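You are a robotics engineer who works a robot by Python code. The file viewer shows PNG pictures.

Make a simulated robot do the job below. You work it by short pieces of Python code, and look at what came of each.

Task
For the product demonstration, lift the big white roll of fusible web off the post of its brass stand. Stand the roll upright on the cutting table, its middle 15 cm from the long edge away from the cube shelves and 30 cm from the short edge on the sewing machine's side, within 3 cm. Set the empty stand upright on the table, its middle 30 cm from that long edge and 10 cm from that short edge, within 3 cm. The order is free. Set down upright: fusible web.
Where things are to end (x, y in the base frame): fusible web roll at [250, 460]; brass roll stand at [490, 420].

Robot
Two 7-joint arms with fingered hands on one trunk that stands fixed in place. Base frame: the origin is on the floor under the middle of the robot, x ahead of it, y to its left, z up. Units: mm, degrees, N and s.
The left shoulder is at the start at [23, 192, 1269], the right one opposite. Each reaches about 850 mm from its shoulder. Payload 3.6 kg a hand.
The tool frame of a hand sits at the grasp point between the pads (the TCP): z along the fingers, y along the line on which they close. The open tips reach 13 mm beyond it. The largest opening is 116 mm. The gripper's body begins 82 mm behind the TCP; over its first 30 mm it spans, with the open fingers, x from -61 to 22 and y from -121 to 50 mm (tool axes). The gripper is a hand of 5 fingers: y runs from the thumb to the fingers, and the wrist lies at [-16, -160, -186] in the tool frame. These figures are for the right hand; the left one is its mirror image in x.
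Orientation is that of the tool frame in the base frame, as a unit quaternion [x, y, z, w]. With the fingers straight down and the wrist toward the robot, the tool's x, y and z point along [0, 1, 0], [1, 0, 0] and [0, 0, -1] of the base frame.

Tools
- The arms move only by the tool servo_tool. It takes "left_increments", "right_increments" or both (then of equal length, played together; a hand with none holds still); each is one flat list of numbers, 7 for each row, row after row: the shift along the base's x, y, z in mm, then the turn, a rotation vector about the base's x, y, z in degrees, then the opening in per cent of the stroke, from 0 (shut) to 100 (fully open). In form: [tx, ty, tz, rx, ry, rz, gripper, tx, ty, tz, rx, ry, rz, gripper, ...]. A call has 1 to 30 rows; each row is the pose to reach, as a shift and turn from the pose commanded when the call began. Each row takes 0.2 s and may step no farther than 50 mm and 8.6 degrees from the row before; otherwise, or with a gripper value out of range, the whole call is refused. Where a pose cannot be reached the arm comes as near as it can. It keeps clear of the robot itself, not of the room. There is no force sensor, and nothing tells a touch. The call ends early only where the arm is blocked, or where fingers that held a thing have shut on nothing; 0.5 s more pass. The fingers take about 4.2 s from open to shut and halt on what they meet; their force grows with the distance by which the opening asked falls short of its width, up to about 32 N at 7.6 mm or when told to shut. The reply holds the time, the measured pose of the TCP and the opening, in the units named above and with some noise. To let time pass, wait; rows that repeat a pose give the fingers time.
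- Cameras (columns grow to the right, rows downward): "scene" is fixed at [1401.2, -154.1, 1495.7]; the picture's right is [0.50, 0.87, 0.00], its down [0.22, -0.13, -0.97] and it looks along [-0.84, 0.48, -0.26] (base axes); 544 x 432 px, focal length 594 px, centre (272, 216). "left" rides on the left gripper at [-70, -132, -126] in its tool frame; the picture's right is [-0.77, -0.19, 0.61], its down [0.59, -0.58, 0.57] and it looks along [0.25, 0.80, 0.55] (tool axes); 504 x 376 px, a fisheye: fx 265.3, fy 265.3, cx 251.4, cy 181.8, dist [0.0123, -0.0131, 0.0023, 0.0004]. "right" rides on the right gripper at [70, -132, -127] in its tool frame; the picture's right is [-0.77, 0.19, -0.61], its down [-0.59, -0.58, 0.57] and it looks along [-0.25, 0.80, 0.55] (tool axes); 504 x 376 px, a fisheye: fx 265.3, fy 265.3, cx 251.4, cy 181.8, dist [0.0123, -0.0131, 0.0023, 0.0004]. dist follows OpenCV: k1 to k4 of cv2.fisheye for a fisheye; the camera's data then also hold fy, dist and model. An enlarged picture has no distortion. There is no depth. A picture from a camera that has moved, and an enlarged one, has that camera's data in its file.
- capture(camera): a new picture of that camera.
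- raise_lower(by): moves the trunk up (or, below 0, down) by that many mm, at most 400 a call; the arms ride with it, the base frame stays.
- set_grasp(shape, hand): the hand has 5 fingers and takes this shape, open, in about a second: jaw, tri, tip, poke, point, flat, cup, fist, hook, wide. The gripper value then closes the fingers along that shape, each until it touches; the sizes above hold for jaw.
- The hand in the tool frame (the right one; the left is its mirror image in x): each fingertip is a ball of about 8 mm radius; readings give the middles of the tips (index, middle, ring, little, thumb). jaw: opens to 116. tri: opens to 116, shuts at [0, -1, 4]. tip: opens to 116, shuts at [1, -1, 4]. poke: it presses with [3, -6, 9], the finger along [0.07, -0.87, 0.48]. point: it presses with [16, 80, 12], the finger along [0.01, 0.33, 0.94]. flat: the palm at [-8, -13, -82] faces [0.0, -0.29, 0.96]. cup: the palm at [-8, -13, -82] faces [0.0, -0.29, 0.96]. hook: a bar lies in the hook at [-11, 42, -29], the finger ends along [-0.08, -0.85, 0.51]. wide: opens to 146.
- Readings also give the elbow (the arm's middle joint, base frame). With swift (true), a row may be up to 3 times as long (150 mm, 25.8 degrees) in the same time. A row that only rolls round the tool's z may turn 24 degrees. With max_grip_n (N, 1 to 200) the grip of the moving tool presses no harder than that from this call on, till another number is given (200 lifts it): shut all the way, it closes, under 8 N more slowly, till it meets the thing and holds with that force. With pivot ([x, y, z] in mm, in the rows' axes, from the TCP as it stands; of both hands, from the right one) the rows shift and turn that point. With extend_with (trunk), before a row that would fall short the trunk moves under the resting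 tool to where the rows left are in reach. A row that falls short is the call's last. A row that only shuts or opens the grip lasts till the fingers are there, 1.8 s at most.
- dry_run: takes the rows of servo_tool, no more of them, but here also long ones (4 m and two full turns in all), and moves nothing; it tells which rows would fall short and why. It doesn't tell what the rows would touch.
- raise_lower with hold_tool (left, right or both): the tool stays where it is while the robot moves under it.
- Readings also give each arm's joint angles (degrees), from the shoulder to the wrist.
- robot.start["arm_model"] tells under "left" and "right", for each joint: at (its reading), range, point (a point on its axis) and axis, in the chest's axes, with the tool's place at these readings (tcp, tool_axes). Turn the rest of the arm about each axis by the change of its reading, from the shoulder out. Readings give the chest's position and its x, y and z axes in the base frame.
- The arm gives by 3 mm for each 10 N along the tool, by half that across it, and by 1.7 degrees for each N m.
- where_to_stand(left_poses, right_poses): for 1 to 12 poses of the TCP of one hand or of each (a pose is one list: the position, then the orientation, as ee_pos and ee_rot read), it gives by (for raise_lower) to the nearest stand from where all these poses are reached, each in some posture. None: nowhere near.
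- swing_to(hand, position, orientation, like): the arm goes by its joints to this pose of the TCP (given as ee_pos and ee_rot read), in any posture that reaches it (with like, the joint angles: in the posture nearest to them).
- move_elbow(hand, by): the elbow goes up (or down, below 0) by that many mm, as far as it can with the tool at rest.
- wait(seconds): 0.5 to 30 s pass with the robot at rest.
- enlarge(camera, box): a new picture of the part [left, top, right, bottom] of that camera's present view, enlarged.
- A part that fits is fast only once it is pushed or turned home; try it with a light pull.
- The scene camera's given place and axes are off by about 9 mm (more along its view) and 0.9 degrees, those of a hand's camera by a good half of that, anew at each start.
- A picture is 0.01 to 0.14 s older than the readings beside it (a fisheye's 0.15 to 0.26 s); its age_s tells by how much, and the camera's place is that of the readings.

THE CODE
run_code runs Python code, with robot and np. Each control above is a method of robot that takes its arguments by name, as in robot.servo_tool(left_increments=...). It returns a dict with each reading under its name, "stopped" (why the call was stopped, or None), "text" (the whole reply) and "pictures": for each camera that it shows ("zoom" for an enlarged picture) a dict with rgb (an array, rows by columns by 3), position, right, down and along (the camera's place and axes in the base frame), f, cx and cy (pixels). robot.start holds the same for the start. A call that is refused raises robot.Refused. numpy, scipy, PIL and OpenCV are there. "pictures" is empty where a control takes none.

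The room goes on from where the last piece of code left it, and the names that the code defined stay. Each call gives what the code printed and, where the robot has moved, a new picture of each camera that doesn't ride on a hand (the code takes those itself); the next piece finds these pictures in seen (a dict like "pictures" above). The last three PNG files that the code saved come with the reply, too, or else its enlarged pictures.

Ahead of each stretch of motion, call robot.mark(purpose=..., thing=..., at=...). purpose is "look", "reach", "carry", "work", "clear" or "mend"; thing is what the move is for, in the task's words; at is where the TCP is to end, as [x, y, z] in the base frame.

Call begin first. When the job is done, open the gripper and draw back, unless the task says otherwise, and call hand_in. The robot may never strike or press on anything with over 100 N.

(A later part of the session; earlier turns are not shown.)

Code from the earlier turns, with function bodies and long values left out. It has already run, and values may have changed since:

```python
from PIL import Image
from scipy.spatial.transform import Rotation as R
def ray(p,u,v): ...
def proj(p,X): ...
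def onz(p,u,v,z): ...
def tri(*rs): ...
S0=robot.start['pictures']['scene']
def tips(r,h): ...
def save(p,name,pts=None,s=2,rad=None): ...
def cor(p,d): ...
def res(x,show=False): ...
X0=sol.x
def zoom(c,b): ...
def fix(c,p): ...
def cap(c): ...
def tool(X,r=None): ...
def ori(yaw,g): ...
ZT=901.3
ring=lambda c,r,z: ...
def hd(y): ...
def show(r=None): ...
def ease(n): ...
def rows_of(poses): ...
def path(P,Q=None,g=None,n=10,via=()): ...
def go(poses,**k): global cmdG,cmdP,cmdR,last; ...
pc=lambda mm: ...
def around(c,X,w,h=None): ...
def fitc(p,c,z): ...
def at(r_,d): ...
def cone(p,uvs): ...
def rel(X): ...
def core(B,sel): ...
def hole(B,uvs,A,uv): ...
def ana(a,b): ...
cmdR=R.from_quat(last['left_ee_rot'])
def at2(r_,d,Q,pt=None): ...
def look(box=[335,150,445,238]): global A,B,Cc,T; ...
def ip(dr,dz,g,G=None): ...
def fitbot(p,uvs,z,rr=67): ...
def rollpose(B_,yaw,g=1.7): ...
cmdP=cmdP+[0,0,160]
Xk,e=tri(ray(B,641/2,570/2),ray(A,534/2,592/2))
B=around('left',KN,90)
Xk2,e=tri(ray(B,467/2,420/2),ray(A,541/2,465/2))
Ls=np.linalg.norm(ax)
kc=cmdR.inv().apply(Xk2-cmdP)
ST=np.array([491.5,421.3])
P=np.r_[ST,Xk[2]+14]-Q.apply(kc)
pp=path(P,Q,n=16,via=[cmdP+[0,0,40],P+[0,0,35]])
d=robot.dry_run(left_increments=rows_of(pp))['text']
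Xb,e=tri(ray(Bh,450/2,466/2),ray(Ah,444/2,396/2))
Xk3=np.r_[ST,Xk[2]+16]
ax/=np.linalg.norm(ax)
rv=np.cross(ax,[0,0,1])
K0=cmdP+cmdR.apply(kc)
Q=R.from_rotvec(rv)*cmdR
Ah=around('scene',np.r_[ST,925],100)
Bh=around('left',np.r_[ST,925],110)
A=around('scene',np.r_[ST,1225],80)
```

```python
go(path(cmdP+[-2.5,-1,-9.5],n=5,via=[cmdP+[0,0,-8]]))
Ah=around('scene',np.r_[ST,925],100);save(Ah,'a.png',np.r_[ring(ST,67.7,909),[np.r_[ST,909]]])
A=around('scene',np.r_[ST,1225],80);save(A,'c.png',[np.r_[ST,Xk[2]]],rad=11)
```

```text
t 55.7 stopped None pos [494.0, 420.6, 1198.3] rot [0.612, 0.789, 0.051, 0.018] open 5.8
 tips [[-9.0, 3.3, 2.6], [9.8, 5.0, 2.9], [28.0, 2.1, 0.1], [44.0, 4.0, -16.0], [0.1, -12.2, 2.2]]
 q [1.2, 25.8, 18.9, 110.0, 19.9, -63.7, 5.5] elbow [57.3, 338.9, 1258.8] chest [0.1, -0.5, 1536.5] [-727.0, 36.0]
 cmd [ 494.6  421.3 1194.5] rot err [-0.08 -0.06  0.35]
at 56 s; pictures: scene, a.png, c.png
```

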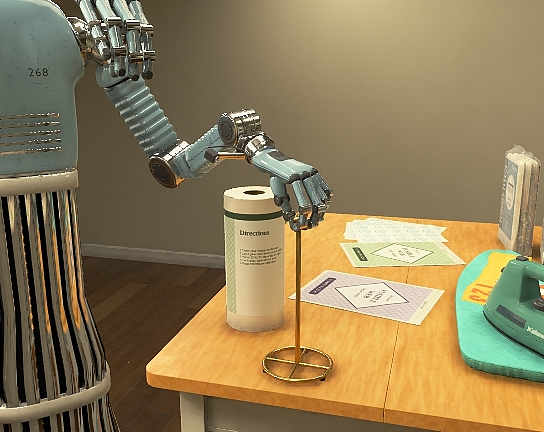

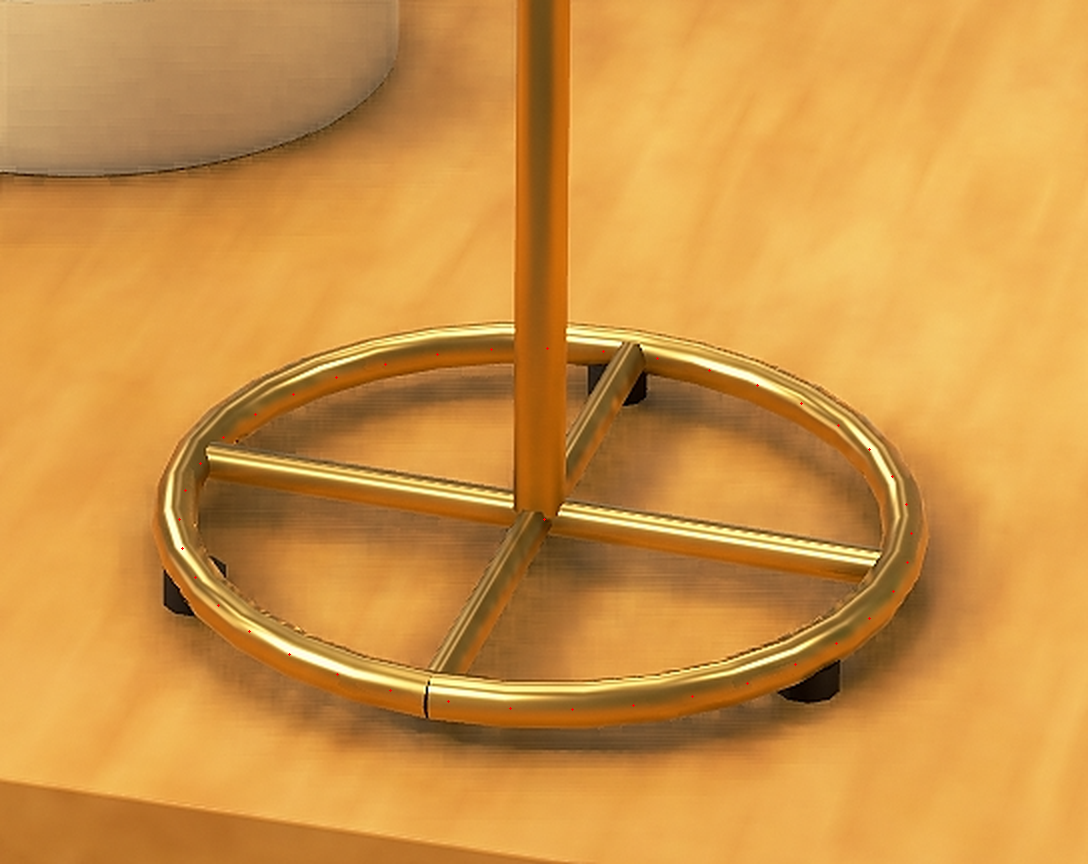

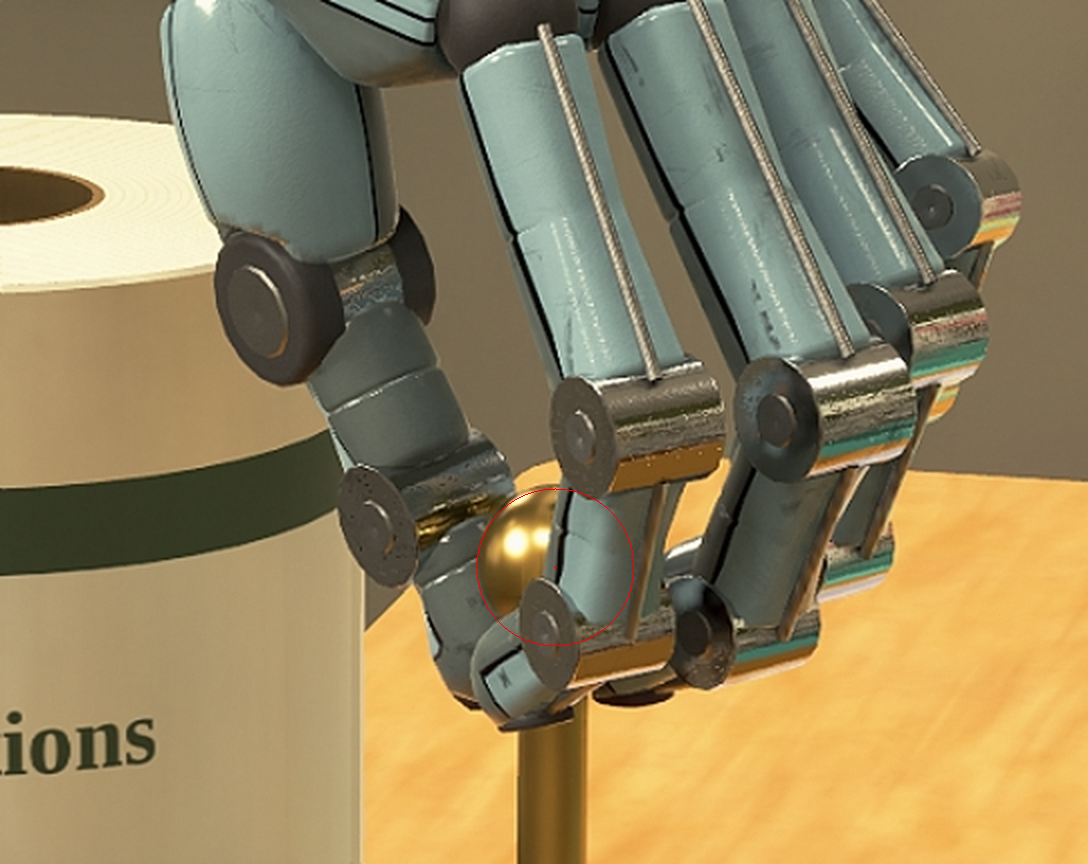

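```python
P=cmdP+[-35,-45,135]
robot.mark(purpose='clear',thing='brass roll stand',at=[float(v) for v in P])
pp=[(cmdP,cmdR,pc(52))]+[(p,q,pc(52+(i+1)*6.4)) for i,(p,q,g) in enumerate(path(P,n=10,via=[cmdP+[0,0,70],cmdP+[0,0,115]]))]
go(pp)
A=zoom('scene',[135,170,440,414]);save(A,'a.png',np.r_[ring([250,460],68,ZT),ring([250,460],68,1209),ring([490,420],67.7,909),[[490,420,1207.5]]])
B=cap('left');save(B,'b.png',np.r_[ring([490,420],67.7,909),[[490,420,1207.5]],ring([250,460],68,1209)])
F=cap('scene');Image.fromarray(ana(S0['rgb'],F['rgb'])).resize((1088,864),Image.LANCZOS).save('c.png')
a_=hd(X0[15]);b_=np.array([-a_[1],a_[0]])
for n,X in [('roll',np.array([246,457.])),('stand',ST)]: print(n,((X-X0[13:15])@a_).round(),((X-X0[13:15])@b_).round())
```

```text
t 59.8 stopped None pos [457.9, 376.6, 1331.2] rot [0.612, 0.789, 0.051, 0.018] open 116.6
 tips [[-8.5, 66.6, 5.1], [8.6, 67.0, 5.1], [28.0, 67.5, -0.8], [43.0, 63.0, -17.1], [-0.6, -66.1, 3.6]]
 q [8.2, 32.7, 21.6, 131.3, 23.6, -92.3, 15.4] elbow [90.5, 370.2, 1285.6] chest [0.5, -0.4, 1536.5] [-727.0, 36.0]
 cmd [ 459.6  376.3 1329.5] rot err [-0.08 -0.06  0.35]
roll 149.0 299.0
stand 298.0 100.0
at 60 s; pictures: scene, a.png, b.png, c.png
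```

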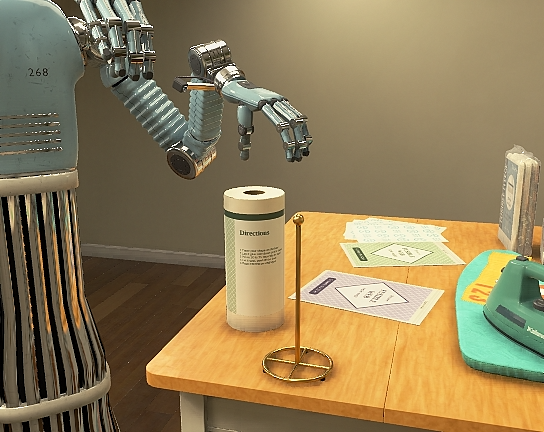

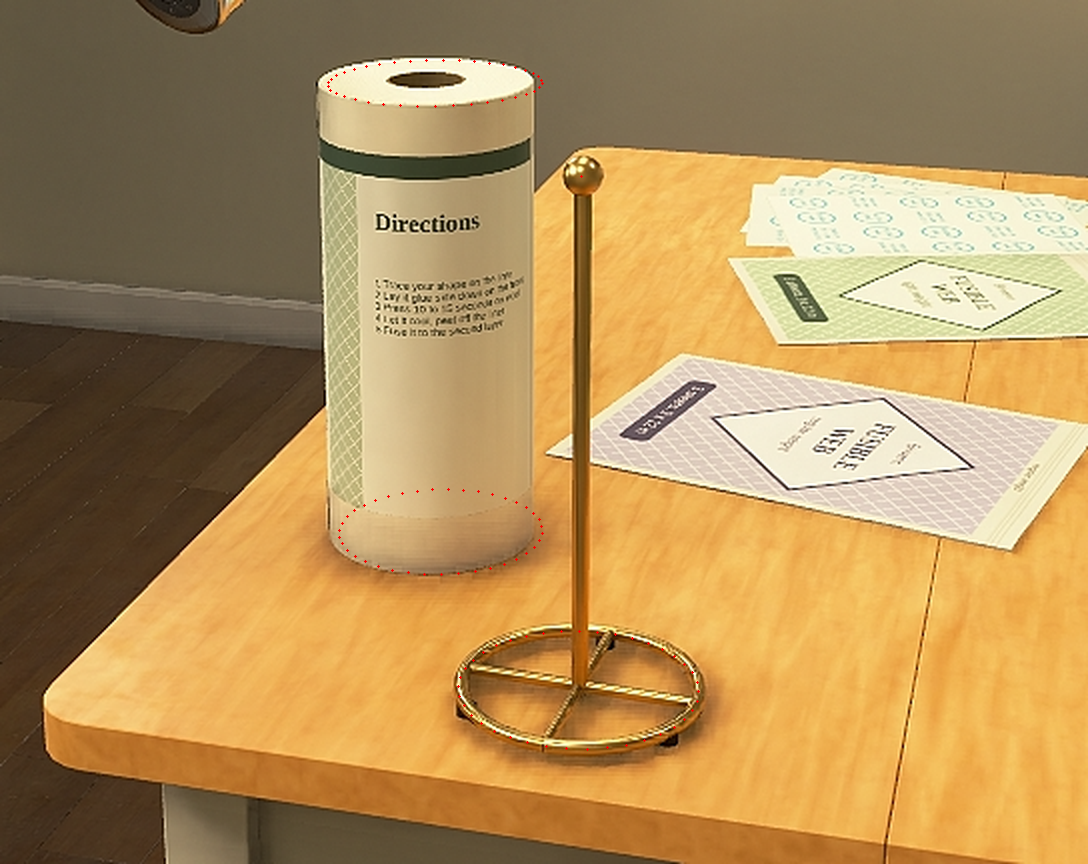

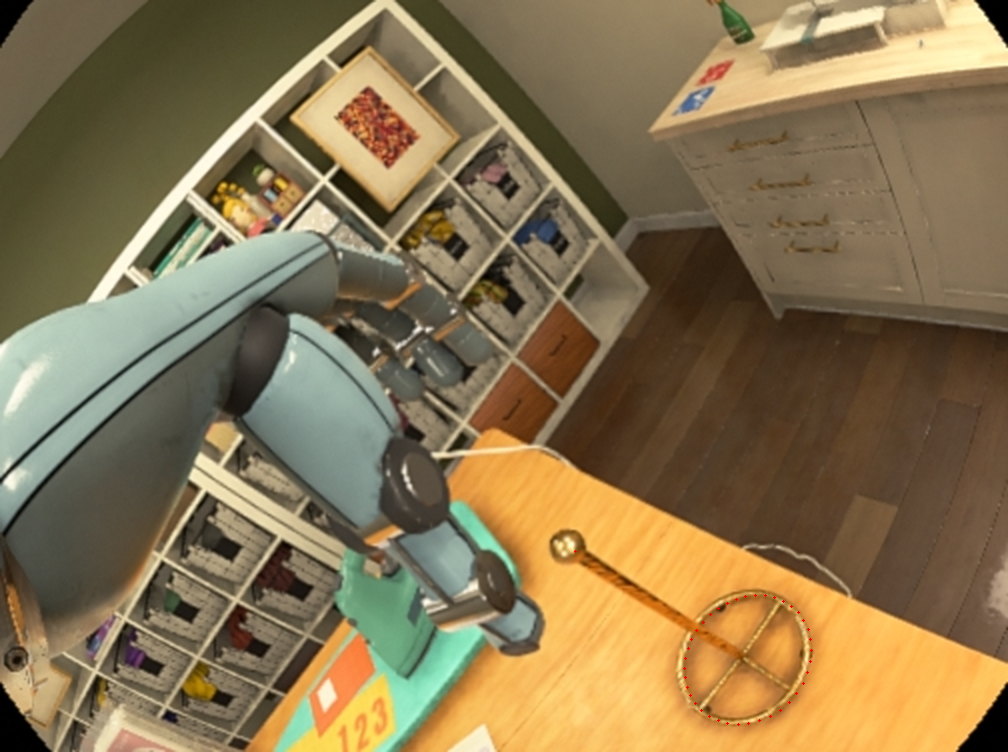

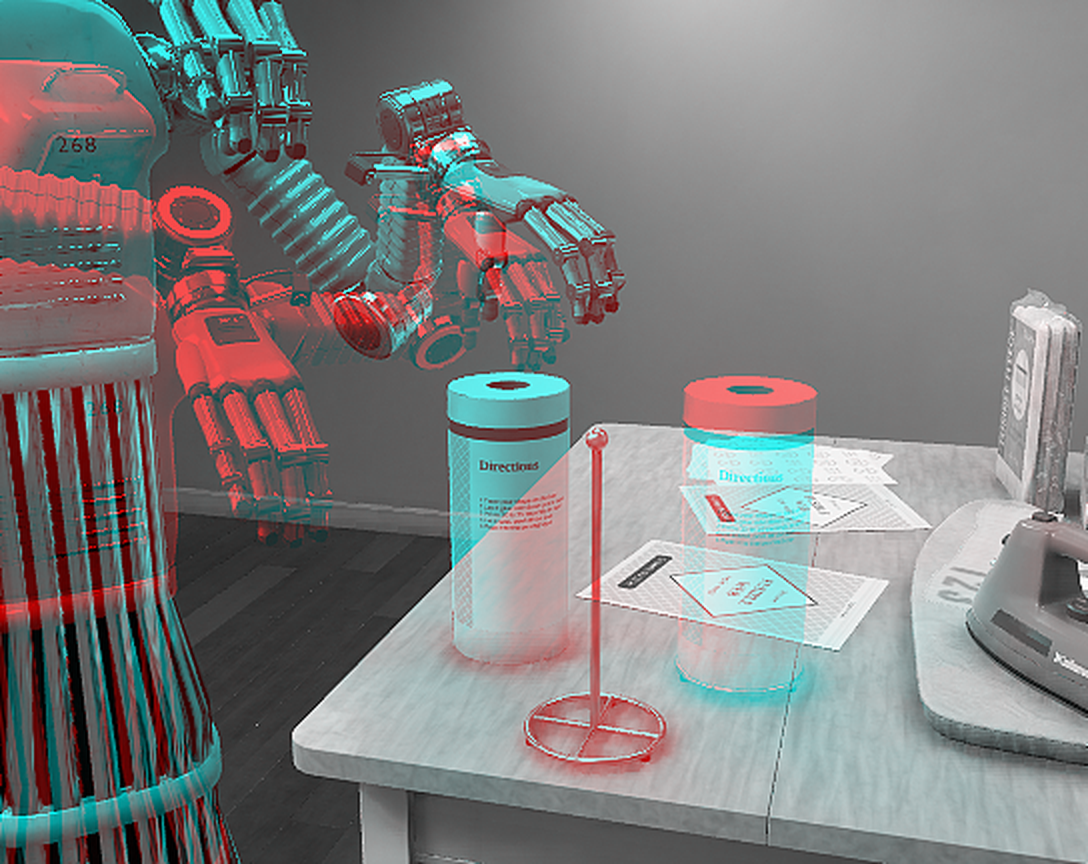

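Request:
hand_in()

```text
Handed in.
```

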